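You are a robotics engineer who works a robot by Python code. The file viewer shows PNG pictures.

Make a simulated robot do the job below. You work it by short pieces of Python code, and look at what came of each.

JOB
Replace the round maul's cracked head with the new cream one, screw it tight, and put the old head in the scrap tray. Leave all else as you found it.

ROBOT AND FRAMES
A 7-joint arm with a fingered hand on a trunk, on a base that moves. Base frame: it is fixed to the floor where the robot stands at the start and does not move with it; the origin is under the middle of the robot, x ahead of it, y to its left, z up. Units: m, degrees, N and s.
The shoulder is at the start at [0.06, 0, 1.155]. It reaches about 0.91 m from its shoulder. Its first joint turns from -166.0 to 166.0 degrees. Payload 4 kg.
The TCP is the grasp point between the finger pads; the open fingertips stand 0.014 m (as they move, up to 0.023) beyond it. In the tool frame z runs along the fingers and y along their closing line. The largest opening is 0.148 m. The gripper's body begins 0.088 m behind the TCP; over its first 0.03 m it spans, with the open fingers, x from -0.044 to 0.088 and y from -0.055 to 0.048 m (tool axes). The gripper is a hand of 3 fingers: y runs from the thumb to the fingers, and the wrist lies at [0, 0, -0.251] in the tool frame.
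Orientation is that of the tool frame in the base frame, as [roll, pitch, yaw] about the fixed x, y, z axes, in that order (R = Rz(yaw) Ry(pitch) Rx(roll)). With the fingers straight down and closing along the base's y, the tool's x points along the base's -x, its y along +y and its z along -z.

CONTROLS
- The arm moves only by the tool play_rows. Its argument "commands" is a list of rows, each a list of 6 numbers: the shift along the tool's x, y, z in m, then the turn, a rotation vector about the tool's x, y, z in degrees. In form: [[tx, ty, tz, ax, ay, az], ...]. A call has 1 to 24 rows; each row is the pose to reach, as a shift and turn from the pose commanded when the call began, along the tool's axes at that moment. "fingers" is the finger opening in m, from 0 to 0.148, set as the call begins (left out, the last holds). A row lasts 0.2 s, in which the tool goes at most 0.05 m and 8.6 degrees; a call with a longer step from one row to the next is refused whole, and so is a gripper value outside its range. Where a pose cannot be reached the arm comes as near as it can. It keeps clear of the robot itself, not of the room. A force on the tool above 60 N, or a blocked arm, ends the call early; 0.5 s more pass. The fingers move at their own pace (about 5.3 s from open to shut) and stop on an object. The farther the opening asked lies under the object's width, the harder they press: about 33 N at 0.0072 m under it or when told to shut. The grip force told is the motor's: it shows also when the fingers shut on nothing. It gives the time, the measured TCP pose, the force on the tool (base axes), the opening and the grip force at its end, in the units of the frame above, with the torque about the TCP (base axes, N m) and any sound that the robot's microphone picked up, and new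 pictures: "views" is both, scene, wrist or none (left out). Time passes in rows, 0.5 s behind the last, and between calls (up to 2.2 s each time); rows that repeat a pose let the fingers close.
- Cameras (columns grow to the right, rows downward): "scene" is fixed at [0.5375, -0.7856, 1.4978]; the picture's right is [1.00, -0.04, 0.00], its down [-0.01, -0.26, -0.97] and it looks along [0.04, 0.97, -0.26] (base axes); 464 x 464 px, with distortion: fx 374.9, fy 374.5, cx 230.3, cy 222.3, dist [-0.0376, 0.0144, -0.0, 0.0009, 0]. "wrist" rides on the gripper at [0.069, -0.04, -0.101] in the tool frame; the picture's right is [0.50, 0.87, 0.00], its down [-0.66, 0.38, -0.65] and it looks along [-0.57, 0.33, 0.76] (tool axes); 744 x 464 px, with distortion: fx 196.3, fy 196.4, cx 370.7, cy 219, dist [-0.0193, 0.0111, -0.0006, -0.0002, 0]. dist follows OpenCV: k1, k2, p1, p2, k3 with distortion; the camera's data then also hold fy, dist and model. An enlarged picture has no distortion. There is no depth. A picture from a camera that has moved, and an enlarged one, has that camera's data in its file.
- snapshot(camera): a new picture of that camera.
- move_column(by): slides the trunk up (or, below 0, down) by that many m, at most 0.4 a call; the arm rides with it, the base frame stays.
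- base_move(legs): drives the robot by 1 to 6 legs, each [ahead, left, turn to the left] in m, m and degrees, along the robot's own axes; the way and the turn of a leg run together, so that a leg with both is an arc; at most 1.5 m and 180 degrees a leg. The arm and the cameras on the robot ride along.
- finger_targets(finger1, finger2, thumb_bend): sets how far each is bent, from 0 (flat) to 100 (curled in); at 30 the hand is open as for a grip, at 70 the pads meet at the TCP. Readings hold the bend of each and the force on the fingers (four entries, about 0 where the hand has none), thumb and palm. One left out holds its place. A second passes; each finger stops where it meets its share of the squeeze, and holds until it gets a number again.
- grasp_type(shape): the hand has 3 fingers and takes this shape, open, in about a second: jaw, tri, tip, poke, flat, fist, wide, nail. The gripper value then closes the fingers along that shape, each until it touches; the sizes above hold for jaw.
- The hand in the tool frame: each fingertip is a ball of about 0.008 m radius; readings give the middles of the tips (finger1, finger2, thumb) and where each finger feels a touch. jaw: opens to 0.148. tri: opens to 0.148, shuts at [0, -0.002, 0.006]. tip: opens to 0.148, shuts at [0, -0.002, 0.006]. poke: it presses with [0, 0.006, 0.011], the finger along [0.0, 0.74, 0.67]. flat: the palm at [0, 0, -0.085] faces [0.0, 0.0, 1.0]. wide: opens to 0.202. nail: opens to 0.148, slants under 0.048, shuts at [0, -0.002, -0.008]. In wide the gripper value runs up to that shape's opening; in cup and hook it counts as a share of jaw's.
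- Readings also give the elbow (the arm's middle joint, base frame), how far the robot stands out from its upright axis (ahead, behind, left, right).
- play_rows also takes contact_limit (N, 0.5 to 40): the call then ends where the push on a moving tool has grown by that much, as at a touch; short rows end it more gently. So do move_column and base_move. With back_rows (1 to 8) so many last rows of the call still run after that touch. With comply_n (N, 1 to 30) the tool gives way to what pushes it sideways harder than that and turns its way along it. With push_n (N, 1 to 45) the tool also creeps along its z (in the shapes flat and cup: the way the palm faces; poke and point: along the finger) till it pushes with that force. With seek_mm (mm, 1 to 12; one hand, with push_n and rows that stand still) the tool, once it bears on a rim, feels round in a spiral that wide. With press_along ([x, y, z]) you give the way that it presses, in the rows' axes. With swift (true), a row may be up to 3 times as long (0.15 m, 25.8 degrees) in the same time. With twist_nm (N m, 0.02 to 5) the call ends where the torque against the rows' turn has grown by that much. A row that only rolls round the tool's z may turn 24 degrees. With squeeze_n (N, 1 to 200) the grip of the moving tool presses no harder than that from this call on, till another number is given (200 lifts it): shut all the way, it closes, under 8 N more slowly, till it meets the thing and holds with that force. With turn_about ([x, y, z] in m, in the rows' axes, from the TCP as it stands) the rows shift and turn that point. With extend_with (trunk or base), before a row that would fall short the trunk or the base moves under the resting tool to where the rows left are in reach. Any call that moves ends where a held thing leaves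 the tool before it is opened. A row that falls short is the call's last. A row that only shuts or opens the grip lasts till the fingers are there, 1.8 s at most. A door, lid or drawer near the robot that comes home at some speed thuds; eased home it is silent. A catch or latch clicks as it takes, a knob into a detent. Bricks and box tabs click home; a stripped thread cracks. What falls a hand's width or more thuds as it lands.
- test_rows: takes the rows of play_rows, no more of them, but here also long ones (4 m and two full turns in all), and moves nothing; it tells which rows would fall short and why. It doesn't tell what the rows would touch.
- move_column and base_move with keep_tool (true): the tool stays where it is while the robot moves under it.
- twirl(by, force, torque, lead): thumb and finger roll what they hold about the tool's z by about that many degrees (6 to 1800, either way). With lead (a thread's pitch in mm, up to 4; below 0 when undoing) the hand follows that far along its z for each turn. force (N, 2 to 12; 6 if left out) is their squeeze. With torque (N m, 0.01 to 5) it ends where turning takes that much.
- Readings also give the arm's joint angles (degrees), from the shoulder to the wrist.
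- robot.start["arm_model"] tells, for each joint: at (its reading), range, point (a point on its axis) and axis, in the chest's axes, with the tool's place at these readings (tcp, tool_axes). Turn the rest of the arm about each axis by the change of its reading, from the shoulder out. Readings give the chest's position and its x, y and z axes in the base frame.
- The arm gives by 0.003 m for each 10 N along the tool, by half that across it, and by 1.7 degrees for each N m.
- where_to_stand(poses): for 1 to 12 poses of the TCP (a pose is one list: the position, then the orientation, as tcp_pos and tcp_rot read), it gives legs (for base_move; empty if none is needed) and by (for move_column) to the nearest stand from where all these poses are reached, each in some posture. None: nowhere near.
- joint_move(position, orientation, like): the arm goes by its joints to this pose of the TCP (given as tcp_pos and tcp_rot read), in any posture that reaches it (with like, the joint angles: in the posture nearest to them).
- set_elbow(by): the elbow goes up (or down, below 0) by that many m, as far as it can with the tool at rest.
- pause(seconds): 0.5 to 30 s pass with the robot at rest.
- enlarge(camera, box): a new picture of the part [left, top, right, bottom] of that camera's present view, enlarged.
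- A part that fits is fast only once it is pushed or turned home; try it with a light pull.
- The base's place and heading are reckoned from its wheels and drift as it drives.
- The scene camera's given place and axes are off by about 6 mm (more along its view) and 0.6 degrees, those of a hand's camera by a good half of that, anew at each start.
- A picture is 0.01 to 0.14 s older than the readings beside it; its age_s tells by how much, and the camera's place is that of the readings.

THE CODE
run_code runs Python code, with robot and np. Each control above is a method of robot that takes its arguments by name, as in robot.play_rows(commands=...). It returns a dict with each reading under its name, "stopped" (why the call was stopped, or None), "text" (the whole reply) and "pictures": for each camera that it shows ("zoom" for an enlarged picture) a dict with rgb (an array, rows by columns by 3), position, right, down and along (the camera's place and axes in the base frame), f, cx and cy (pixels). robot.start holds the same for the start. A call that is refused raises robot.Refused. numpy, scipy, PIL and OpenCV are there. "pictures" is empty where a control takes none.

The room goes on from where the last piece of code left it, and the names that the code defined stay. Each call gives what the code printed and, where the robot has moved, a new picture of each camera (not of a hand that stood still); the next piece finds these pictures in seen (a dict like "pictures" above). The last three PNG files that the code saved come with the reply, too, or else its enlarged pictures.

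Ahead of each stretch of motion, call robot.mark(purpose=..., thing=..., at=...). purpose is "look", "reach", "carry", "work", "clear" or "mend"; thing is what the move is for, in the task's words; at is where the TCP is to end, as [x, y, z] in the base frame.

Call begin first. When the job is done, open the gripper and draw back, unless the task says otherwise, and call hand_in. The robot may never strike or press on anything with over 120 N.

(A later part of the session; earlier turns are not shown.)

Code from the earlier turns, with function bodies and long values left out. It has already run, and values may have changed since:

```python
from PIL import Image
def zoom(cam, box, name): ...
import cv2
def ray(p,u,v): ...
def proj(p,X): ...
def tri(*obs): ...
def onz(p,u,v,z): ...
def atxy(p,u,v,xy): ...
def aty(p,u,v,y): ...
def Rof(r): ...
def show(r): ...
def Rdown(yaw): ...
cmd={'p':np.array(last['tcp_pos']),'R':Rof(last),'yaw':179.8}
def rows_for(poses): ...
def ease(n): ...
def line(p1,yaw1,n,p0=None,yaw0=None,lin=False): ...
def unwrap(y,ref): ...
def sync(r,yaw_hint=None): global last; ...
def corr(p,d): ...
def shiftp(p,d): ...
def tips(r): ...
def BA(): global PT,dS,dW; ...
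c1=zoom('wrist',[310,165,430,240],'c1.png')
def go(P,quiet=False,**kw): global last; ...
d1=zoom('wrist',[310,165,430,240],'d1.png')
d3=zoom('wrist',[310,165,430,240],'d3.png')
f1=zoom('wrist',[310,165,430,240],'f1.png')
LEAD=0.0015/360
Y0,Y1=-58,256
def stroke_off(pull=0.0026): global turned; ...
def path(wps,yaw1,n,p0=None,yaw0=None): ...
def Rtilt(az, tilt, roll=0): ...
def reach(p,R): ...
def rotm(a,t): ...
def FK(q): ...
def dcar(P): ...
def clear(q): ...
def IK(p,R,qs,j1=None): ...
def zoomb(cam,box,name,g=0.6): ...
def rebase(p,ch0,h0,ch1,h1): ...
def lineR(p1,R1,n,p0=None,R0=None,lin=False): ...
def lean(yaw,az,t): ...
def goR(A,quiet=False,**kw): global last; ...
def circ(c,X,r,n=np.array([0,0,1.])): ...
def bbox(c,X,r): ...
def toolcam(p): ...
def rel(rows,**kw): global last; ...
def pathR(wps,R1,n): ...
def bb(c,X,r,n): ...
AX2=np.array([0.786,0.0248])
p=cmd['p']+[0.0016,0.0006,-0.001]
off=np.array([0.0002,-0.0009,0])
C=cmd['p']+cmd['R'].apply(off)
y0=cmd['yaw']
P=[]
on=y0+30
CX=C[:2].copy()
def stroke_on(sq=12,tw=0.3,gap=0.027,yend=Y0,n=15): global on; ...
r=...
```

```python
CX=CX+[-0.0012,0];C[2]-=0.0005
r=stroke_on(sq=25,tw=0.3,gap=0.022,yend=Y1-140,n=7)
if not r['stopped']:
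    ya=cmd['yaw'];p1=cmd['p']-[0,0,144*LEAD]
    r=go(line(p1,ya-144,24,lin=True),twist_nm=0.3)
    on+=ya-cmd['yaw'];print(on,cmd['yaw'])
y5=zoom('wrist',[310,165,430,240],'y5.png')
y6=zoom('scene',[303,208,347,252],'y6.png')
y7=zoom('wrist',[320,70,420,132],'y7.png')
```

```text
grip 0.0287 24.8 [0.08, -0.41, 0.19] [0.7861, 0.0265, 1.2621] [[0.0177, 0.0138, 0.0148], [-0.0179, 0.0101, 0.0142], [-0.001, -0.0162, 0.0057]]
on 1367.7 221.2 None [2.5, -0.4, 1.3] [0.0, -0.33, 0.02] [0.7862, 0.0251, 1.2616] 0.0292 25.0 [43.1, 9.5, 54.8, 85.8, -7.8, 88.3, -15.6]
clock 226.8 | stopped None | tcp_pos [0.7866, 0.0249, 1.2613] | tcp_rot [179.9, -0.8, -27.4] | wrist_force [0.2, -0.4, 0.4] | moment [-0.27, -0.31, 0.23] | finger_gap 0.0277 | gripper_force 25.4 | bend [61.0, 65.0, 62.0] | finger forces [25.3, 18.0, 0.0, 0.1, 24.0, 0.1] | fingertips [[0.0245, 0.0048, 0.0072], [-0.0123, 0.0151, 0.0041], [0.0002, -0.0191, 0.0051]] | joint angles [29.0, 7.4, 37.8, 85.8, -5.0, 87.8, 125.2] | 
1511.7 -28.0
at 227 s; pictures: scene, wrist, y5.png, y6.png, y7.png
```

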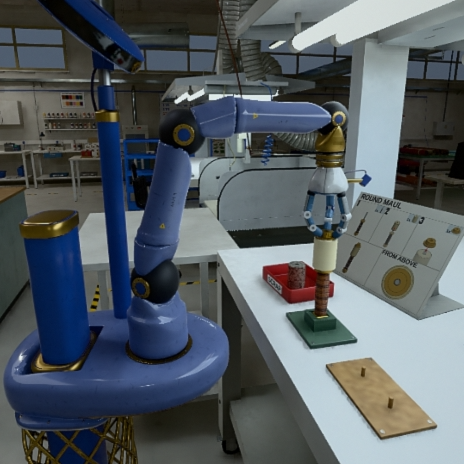

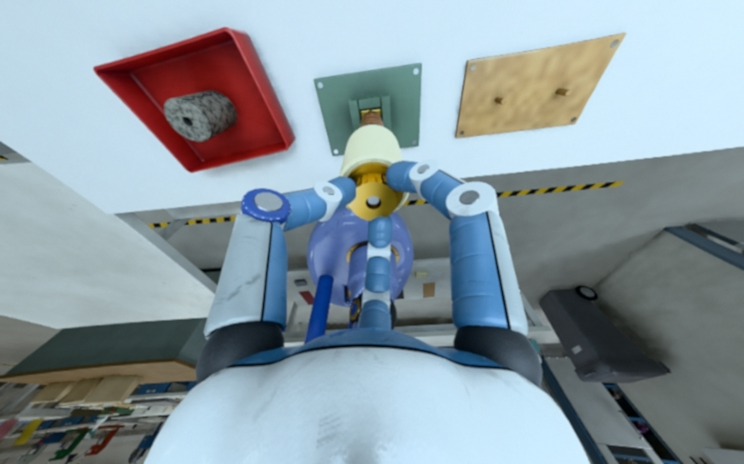

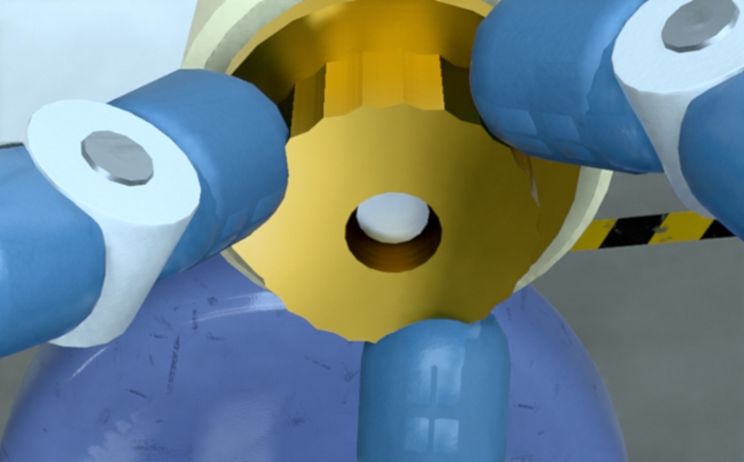

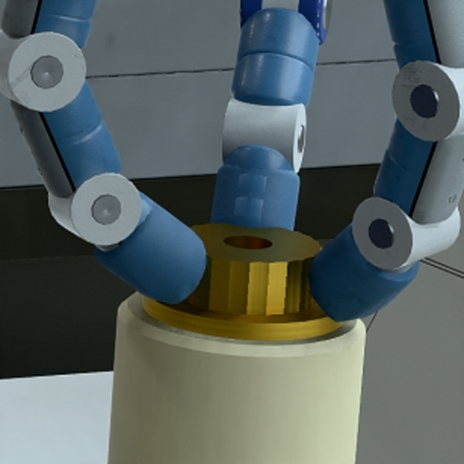

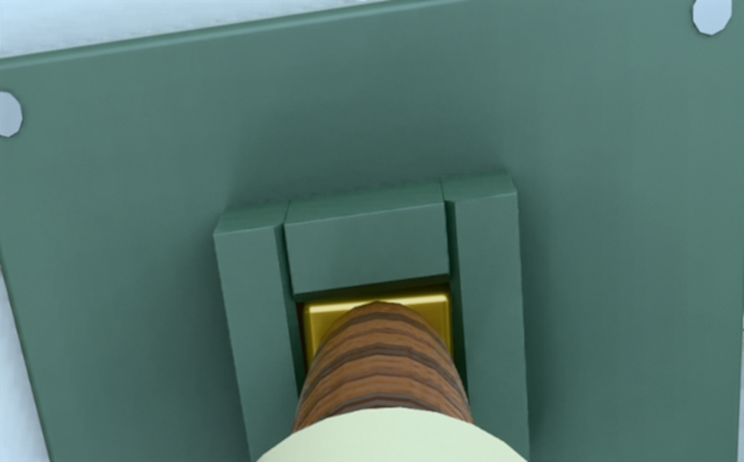

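```python
p0=cmd['p'].copy();p=np.r_[CX+[-0.0003,0],p0[2]+0.0009];print(p0,p)
r=go([(p0,cmd['yaw']+10),(p0,cmd['yaw']+15)]+line(p,40,4,p0=p0,yaw0=cmd['yaw']+15,lin=True)+[(p,40)],fingers=0.042)
t1=zoom('wrist',[310,165,430,240],'t1.png')
t2=zoom('scene',[303,208,347,252],'t2.png')
```

```text
[0.7843 0.0257 1.2603] [0.784  0.0257 1.2612]
clock 228.5 | stopped None | tcp_pos [0.7858, 0.0248, 1.2616] | tcp_rot [-180.0, 0.0, 40.3] | wrist_force [-0.1, 0.5, -0.4] | moment [0.04, 0.01, 0.02] | finger_gap 0.0423 | gripper_force 0.0 | bend [59.0, 59.0, 59.0] | finger forces [0.1, 0.0, 0.1, 0.0, 0.0, 0.0] | fingertips [[0.0257, 0.0139, 0.0058], [-0.0254, 0.015, 0.006], [-0.0001, -0.029, 0.0058]] | joint angles [36.5, 8.7, 46.8, 85.4, -6.3, 88.6, 58.8] |
at 228 s; pictures: scene, wrist, t1.png, t2.png
```

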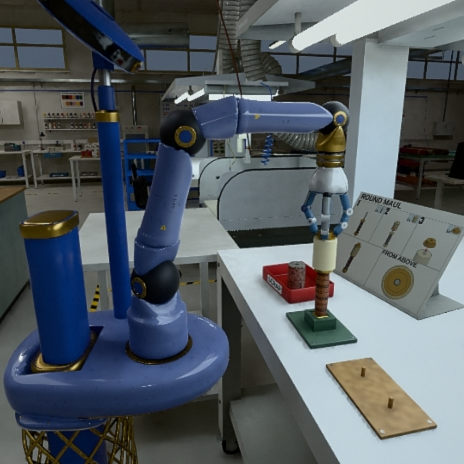

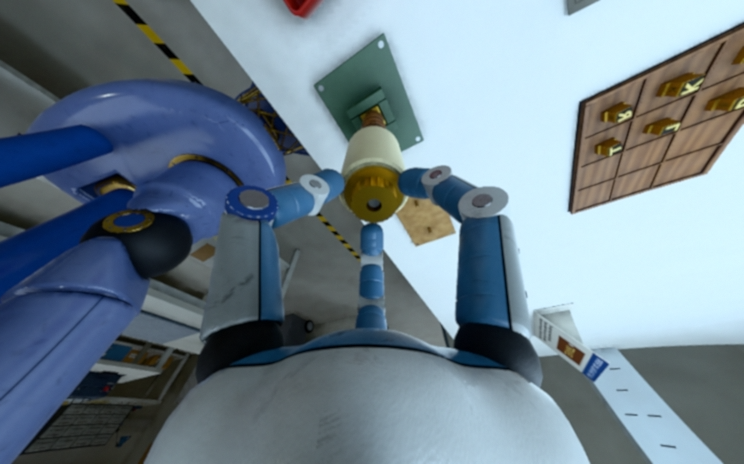

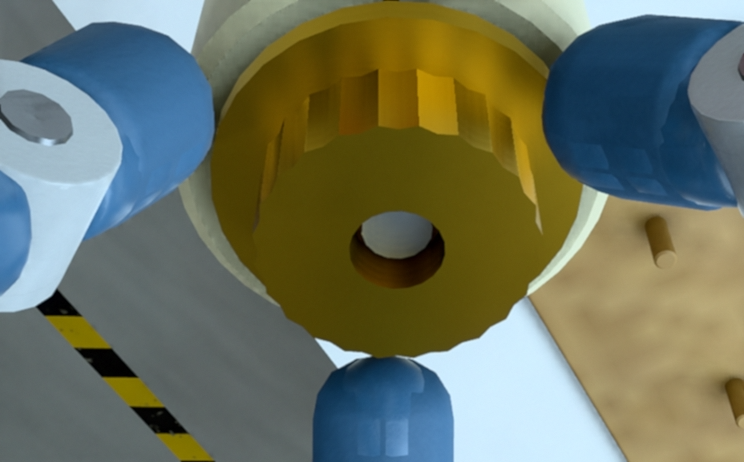

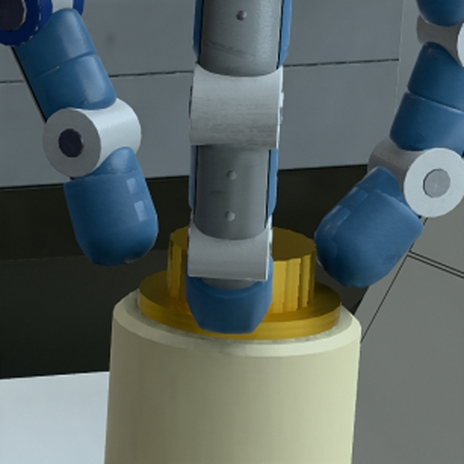

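```python
p=cmd['p']+cmd['R'].apply([0.0002,0.0024,-0.0002])
r=go([(p,40)]*4,fingers=0.024,squeeze_n=20);print(r.get('touch'))
t3=zoom('wrist',[310,165,430,240],'t3.png')
r=go(line(p,28,3,lin=True)+[(p,28)],twist_nm=0.45);print(r.get('touch'))
t4=zoom('wrist',[310,165,430,240],'t4.png')
t5=zoom('scene',[303,208,347,252],'t5.png')
```

```text
clock 230.4 | stopped None | tcp_pos [0.7883, 0.0237, 1.2604] | tcp_rot [-179.9, 0.0, 40.1] | wrist_force [-0.1, 0.8, -1.9] | moment [0.02, 0.01, 0.03] | finger_gap 0.0302 | gripper_force 15.2 | bend [64.0, 63.0, 62.0] | finger forces [11.3, 11.7, 0.0, 0.0, 11.9, 0.0] | fingertips [[0.0182, 0.0102, 0.0049], [-0.018, 0.0109, 0.0049], [-0.0004, -0.0209, 0.0052]] | joint angles [36.4, 9.1, 46.6, 85.0, -6.6, 88.7, 59.0] | 
[[0.0132, 0.0082, 0.006], [-0.0148, 0.0073, 0.0051], [-0.0007, -0.0159, 0.0052]]
clock 231.6 | stopped None | tcp_pos [0.7893, 0.0247, 1.2604] | tcp_rot [-179.9, 0.3, 28.5] | wrist_force [-0.6, 0.6, -3.2] | moment [-0.01, 0.0, 0.1] | finger_gap 0.0296 | gripper_force 19.9 | bend [64.0, 64.0, 62.0] | finger forces [18.0, 15.4, 0.0, 0.0, 16.9, 0.1] | fingertips [[0.0193, 0.007, 0.0054], [-0.0172, 0.0111, 0.0051], [-0.0001, -0.0198, 0.0048]] | joint angles [34.8, 9.1, 44.9, 84.8, -6.4, 89.0, 70.5] | 
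[[0.0152, 0.0063, 0.0049], [-0.0118, 0.0086, 0.0048], [0.0, -0.0157, 0.0051]]
at 232 s; pictures: scene, wrist, t3.png, t4.png, t5.png
```

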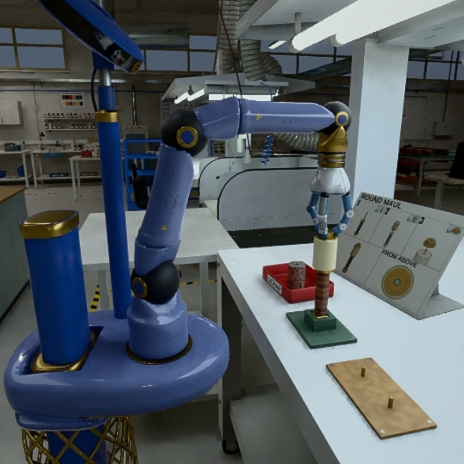

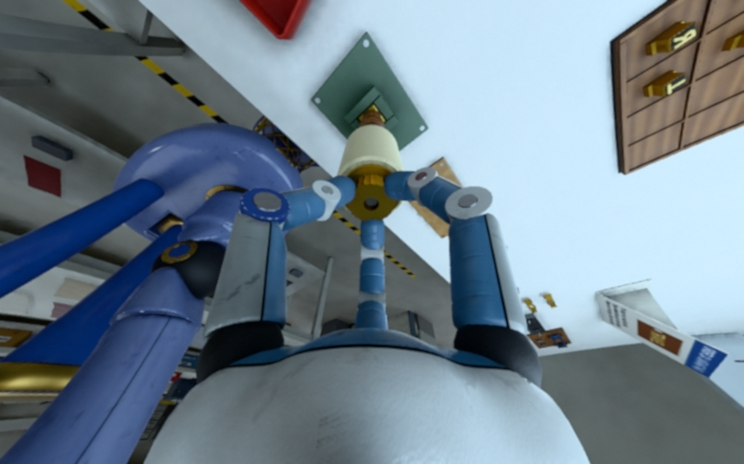

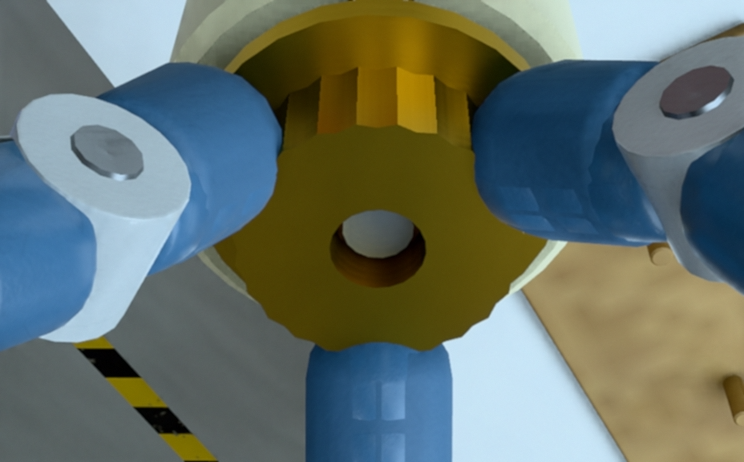

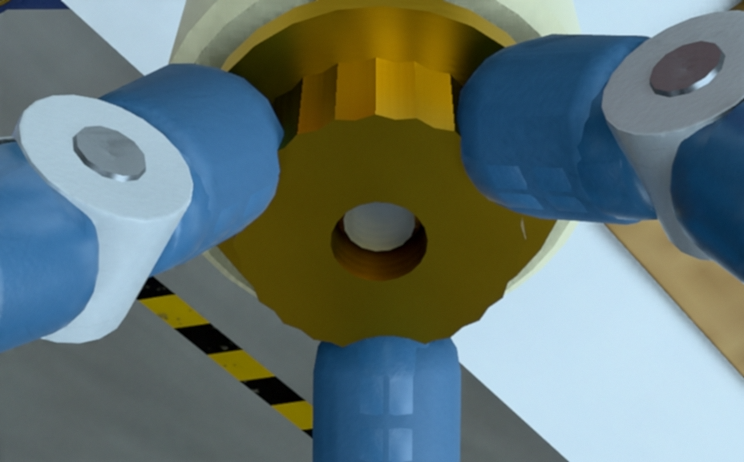

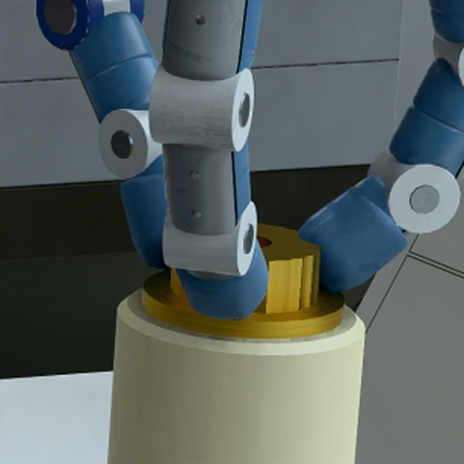

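```python
p=p-[0,0,0.0004]
r=go(line(p,16,3,lin=True)+[(p,16)],twist_nm=0.4);print(r.get('touch'))
t6=zoom('wrist',[310,165,430,240],'t6.png')
if not r['stopped'] and r['moment'][2]<0.4:
    r=go(line(p,6,3,lin=True)+[(p,6)],twist_nm=0.3);print(r.get('touch'))
t7=zoom('wrist',[310,165,430,240],'t7.png')
t8=zoom('scene',[303,208,347,252],'t8.png')
```

```text
clock 232.6 | stopped None | tcp_pos [0.7866, 0.0253, 1.2604] | tcp_rot [-179.9, 0.4, 16.9] | wrist_force [-1.0, 1.0, -0.3] | moment [-0.01, 0.03, 0.28] | finger_gap 0.0288 | gripper_force 19.7 | bend [64.0, 64.0, 63.0] | finger forces [19.4, 16.2, 0.0, 0.1, 16.8, 0.1] | fingertips [[0.0193, 0.007, 0.0054], [-0.0172, 0.0111, 0.0051], [0.0001, -0.0193, 0.0049]] | joint angles [33.4, 8.9, 43.3, 84.8, -6.0, 89.0, 81.9] | 
[[0.0143, 0.0062, 0.0052], [-0.0112, 0.0092, 0.0054], [0.0014, -0.014, 0.0048]]
clock 233.9 | stopped None | tcp_pos [0.787, 0.0248, 1.2606] | tcp_rot [-180.0, 0.2, 6.8] | wrist_force [-1.3, 3.4, 0.2] | moment [0.02, 0.03, 0.42] | finger_gap 0.029 | gripper_force 19.8 | bend [64.0, 64.0, 63.0] | finger forces [21.0, 18.2, 0.1, 0.1, 17.1, 0.0] | fingertips [[0.0193, 0.007, 0.0054], [-0.0172, 0.0111, 0.0051], [0.0001, -0.0189, 0.0042]] | joint angles [32.4, 8.6, 41.9, 84.9, -5.7, 88.8, 91.6] | 
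[[0.0156, 0.0058, 0.0049], [-0.0132, 0.0084, 0.005], [0.0018, -0.0137, 0.0045]]
at 234 s; pictures: scene, wrist, t6.png, t7.png, t8.png
```

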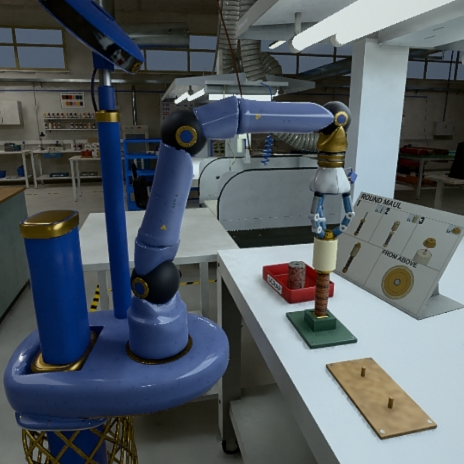

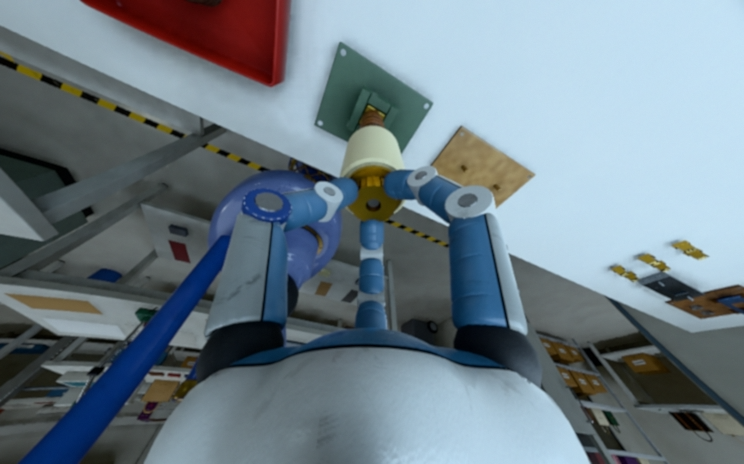

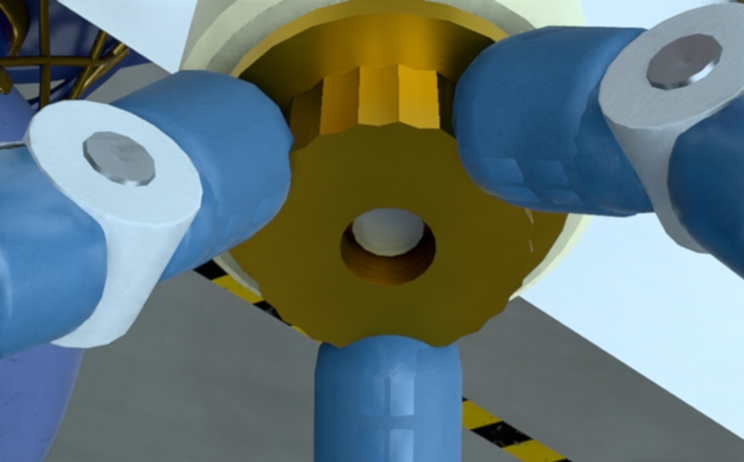

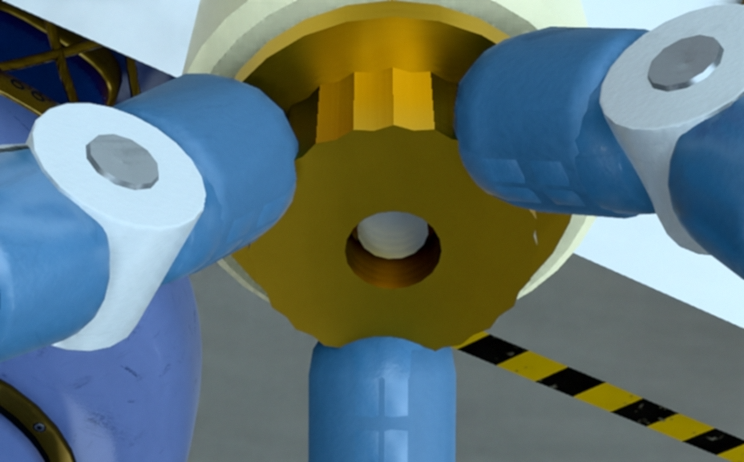

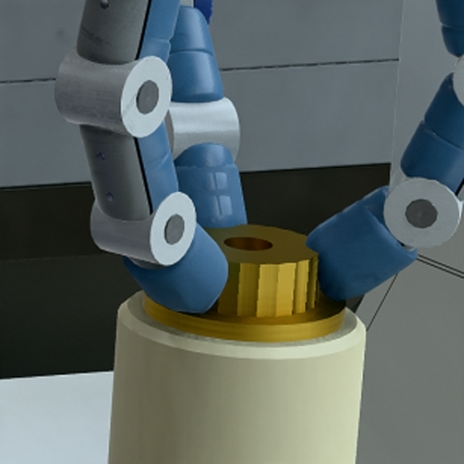

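```python
from scipy.ndimage import gaussian_filter1d
def edges(p,u,guess):
    im=p['rgb'][:,int(u)-5:int(u)+6].astype(float).mean(1)
    g=np.linalg.norm(gaussian_filter1d(im,0.8,axis=0,order=1),axis=1);out=[]
    for v in guess:
        i=v-3+int(np.argmax(g[v-3:v+4]));a,b,c=g[i-1:i+2];out.append(i+0.5*(a-c)/(a-2*b+c))
    return np.array(out)
tiles=[]
for nme,pp,u,gs in [('c1 orig',c1,365,(203,252,282)),('d1 orig',d1,388,(211,259,289)),('d3 -25',d3,388,(207,255,284)),('f1 -311',f1,388,(207,248,284)),('t1',t1,397,(211,259,288)),('t3',t3,378,(210,258,287)),('t4',t4,379,(203,251,280)),('t6',t6,388,(208,256,285)),('t7',t7,393,(211,259,288))]:
    e=edges(pp,u,gs);print(nme,e,'frac',round((e[1]-e[0])/(e[2]-e[0]),4))
    v=int(round((e[0]+e[2])/2));tiles.append(cv2.resize((255*(pp['rgb'][v-50:v+50,u-55:u+55]/255.)**0.6).astype('uint8'),None,fx=3,fy=3,interpolation=cv2.INTER_CUBIC))
Image.fromarray(np.vstack([np.hstack(tiles[i:i+3]) for i in (0,3,6)])).save('cmp.png')
```

```text
c1 orig [202.7203 250.8251 281.8561] frac 0.6079
d1 orig [210.9414 258.0838 288.8287] frac 0.6053
d3 -25 [206.4652 254.1193 285.0248] frac 0.6066
f1 -311 [206.2046 247.317  284.5921] frac 0.5245
t1 [210.8973 257.9941 287.9816] frac 0.611
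t3 [209.5664 257.2962 287.0721] frac 0.6158
t4 [201.8208 250.6041 280.2004] frac 0.6224
t6 [207.6277 255.4198 284.991 ] frac 0.6178
t7 [210.9881 258.1741 288.1105] frac 0.6118
at 234 s; pictures: cmp.png
```

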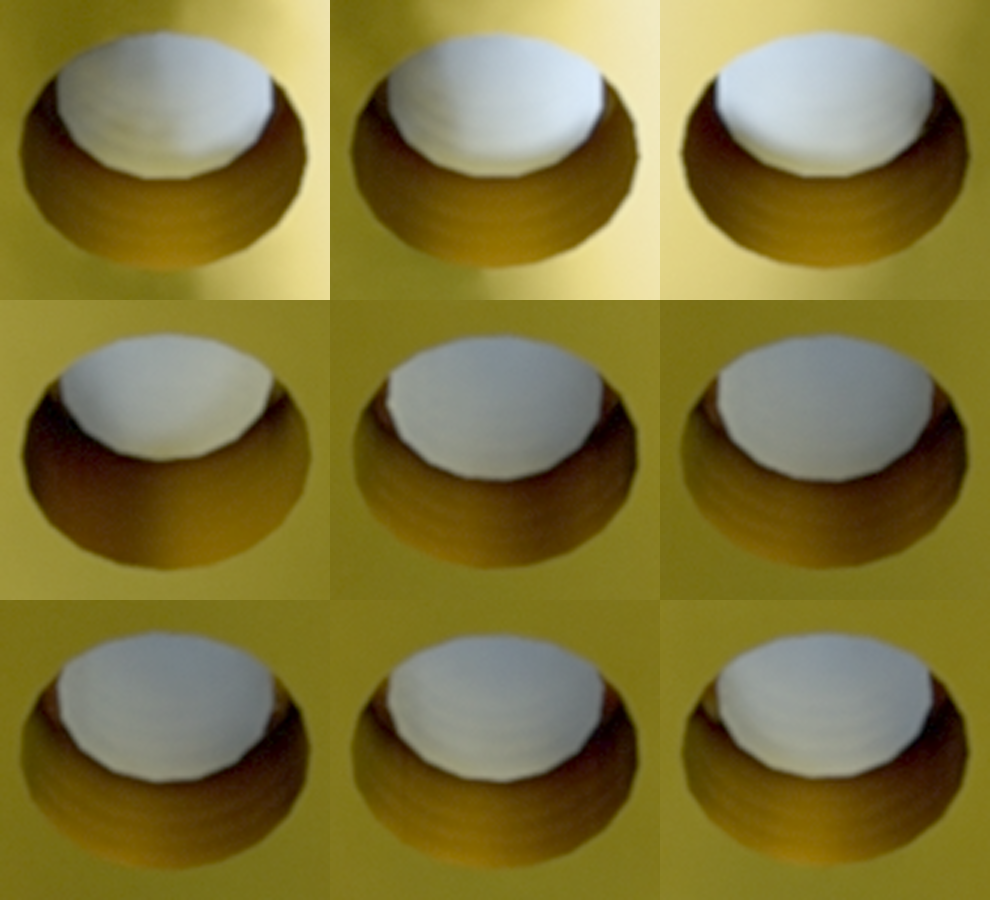

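```python
r=go(line(p,-4,3,lin=True)+[(p,-4)]*2,twist_nm=0.25,fingers=0.021,squeeze_n=26);print(r.get('touch'),r.get('heard'))
t9=zoom('wrist',[310,165,430,240],'t9.png')
t10=zoom('scene',[303,208,347,252],'t10.png')
```

```text
clock 235.8 | stopped None | tcp_pos [0.787, 0.0255, 1.2603] | tcp_rot [179.8, 0.3, -2.8] | wrist_force [0.0, 3.2, 0.0] | moment [0.0, 0.04, 0.58] | finger_gap 0.029 | gripper_force 25.7 | bend [64.0, 63.0, 63.0] | finger forces [29.6, 25.7, 0.0, 0.1, 21.5, 0.0] | fingertips [[0.0193, 0.007, 0.0054], [-0.0169, 0.0108, 0.0053], [-0.0003, -0.0186, 0.0043]] | joint angles [31.1, 8.7, 40.7, 84.7, -5.7, 89.0, 101.3] | 
[[0.0149, 0.0075, 0.0057], [-0.0139, 0.0076, 0.0051], [0.0011, -0.0137, 0.0053]] None
at 236 s; pictures: scene, wrist, t9.png, t10.png
```

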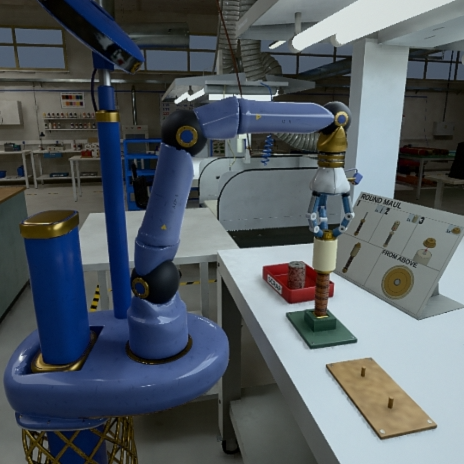

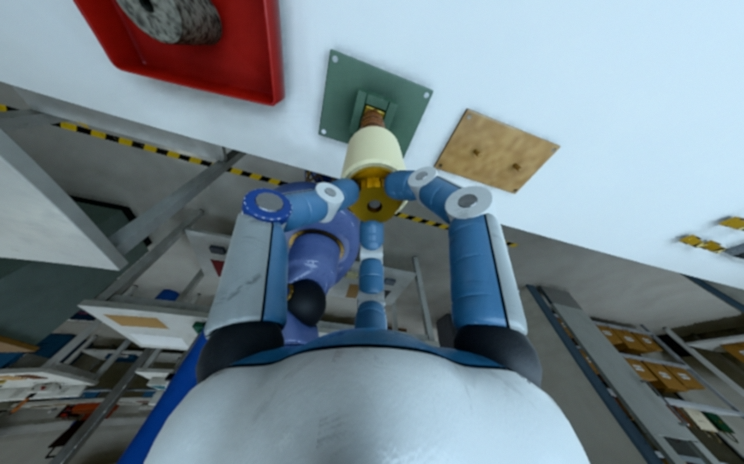

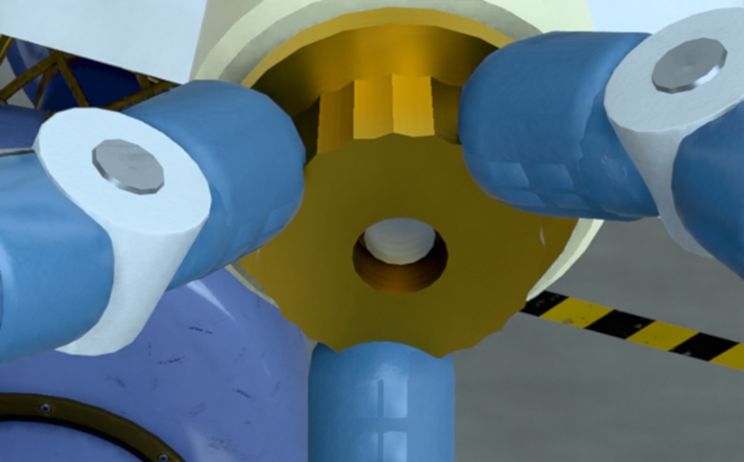

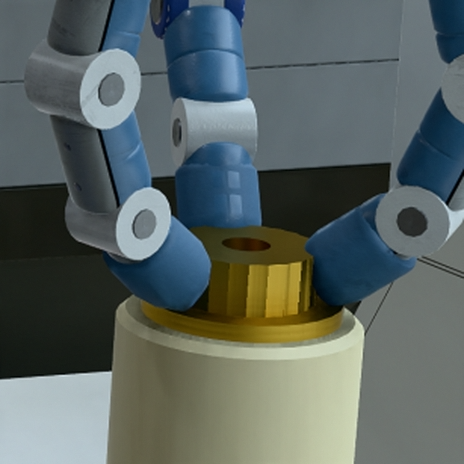

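```python
robot.mark(purpose='clear',thing="maul",at=[0.66,-0.02,1.33])
p=cmd['p'].copy()
P=[(p,-4)]*3+path([[p[0],p[1],1.305],[0.75,0.015,1.325],[0.67,-0.02,1.33]],-4,10)
t=robot.test_rows(commands=rows_for([(a,Rdown(y)) for a,y in P]))['text'];print(t)
r=go(P,fingers=0.10)
zoom('scene',[250,215,380,345],'f_a.png');zoom('scene',[295,220,355,280],'f_b.png');zoom('wrist',[270,20,470,145],'f_c.png')
```

```text
every row is in reach
fingertips at the last pose, as now bent (base frame): [[0.692, -0.029, 1.325], [0.654, -0.03, 1.325], [0.673, -0.002, 1.326]]
clock 240.9 | stopped None | tcp_pos [0.6713, -0.0202, 1.3299] | tcp_rot [179.9, 0.1, -3.8] | wrist_force [0.3, 0.5, 0.1] | moment [-0.01, -0.01, -0.02] | finger_gap 0.0983 | gripper_force 0.1 | bend [43.0, 43.0, 44.0] | finger forces [0.0, 0.0, 0.0, 0.1, 0.1, 0.1] | fingertips [[0.05, 0.0283, 0.0058], [-0.0503, 0.0292, 0.0066], [-0.0006, -0.058, 0.0062]] | joint angles [43.2, -13.4, 30.1, 91.6, 6.7, 100.1, 80.3] |
at 241 s; pictures: scene, wrist, f_a.png, f_b.png, f_c.png
```

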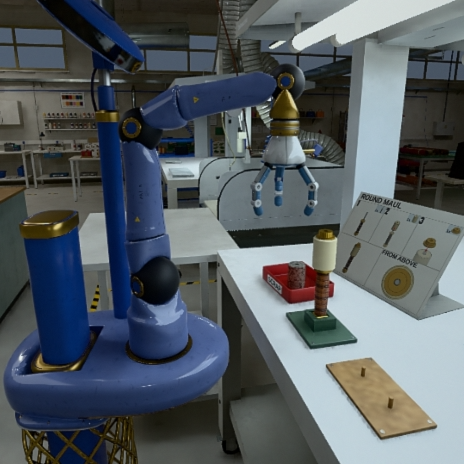

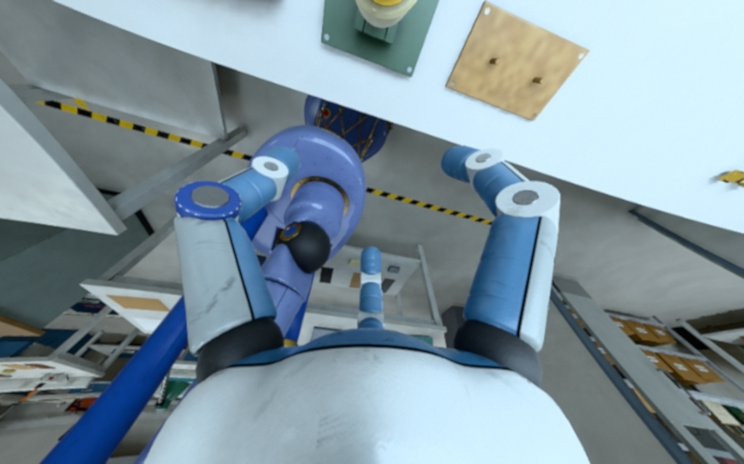

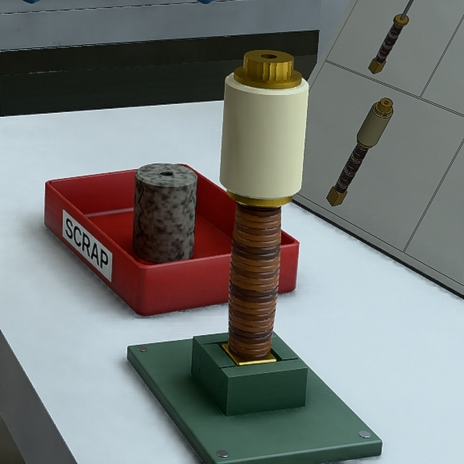

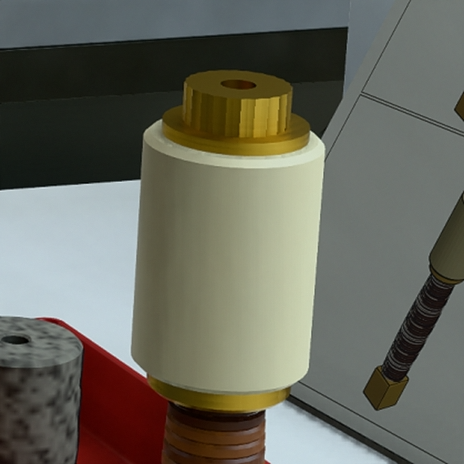

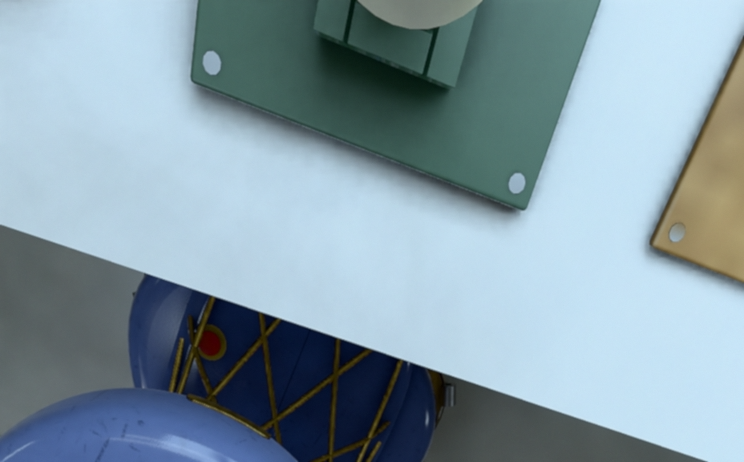

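Request:
hand_in()

```text
Handed in.
```

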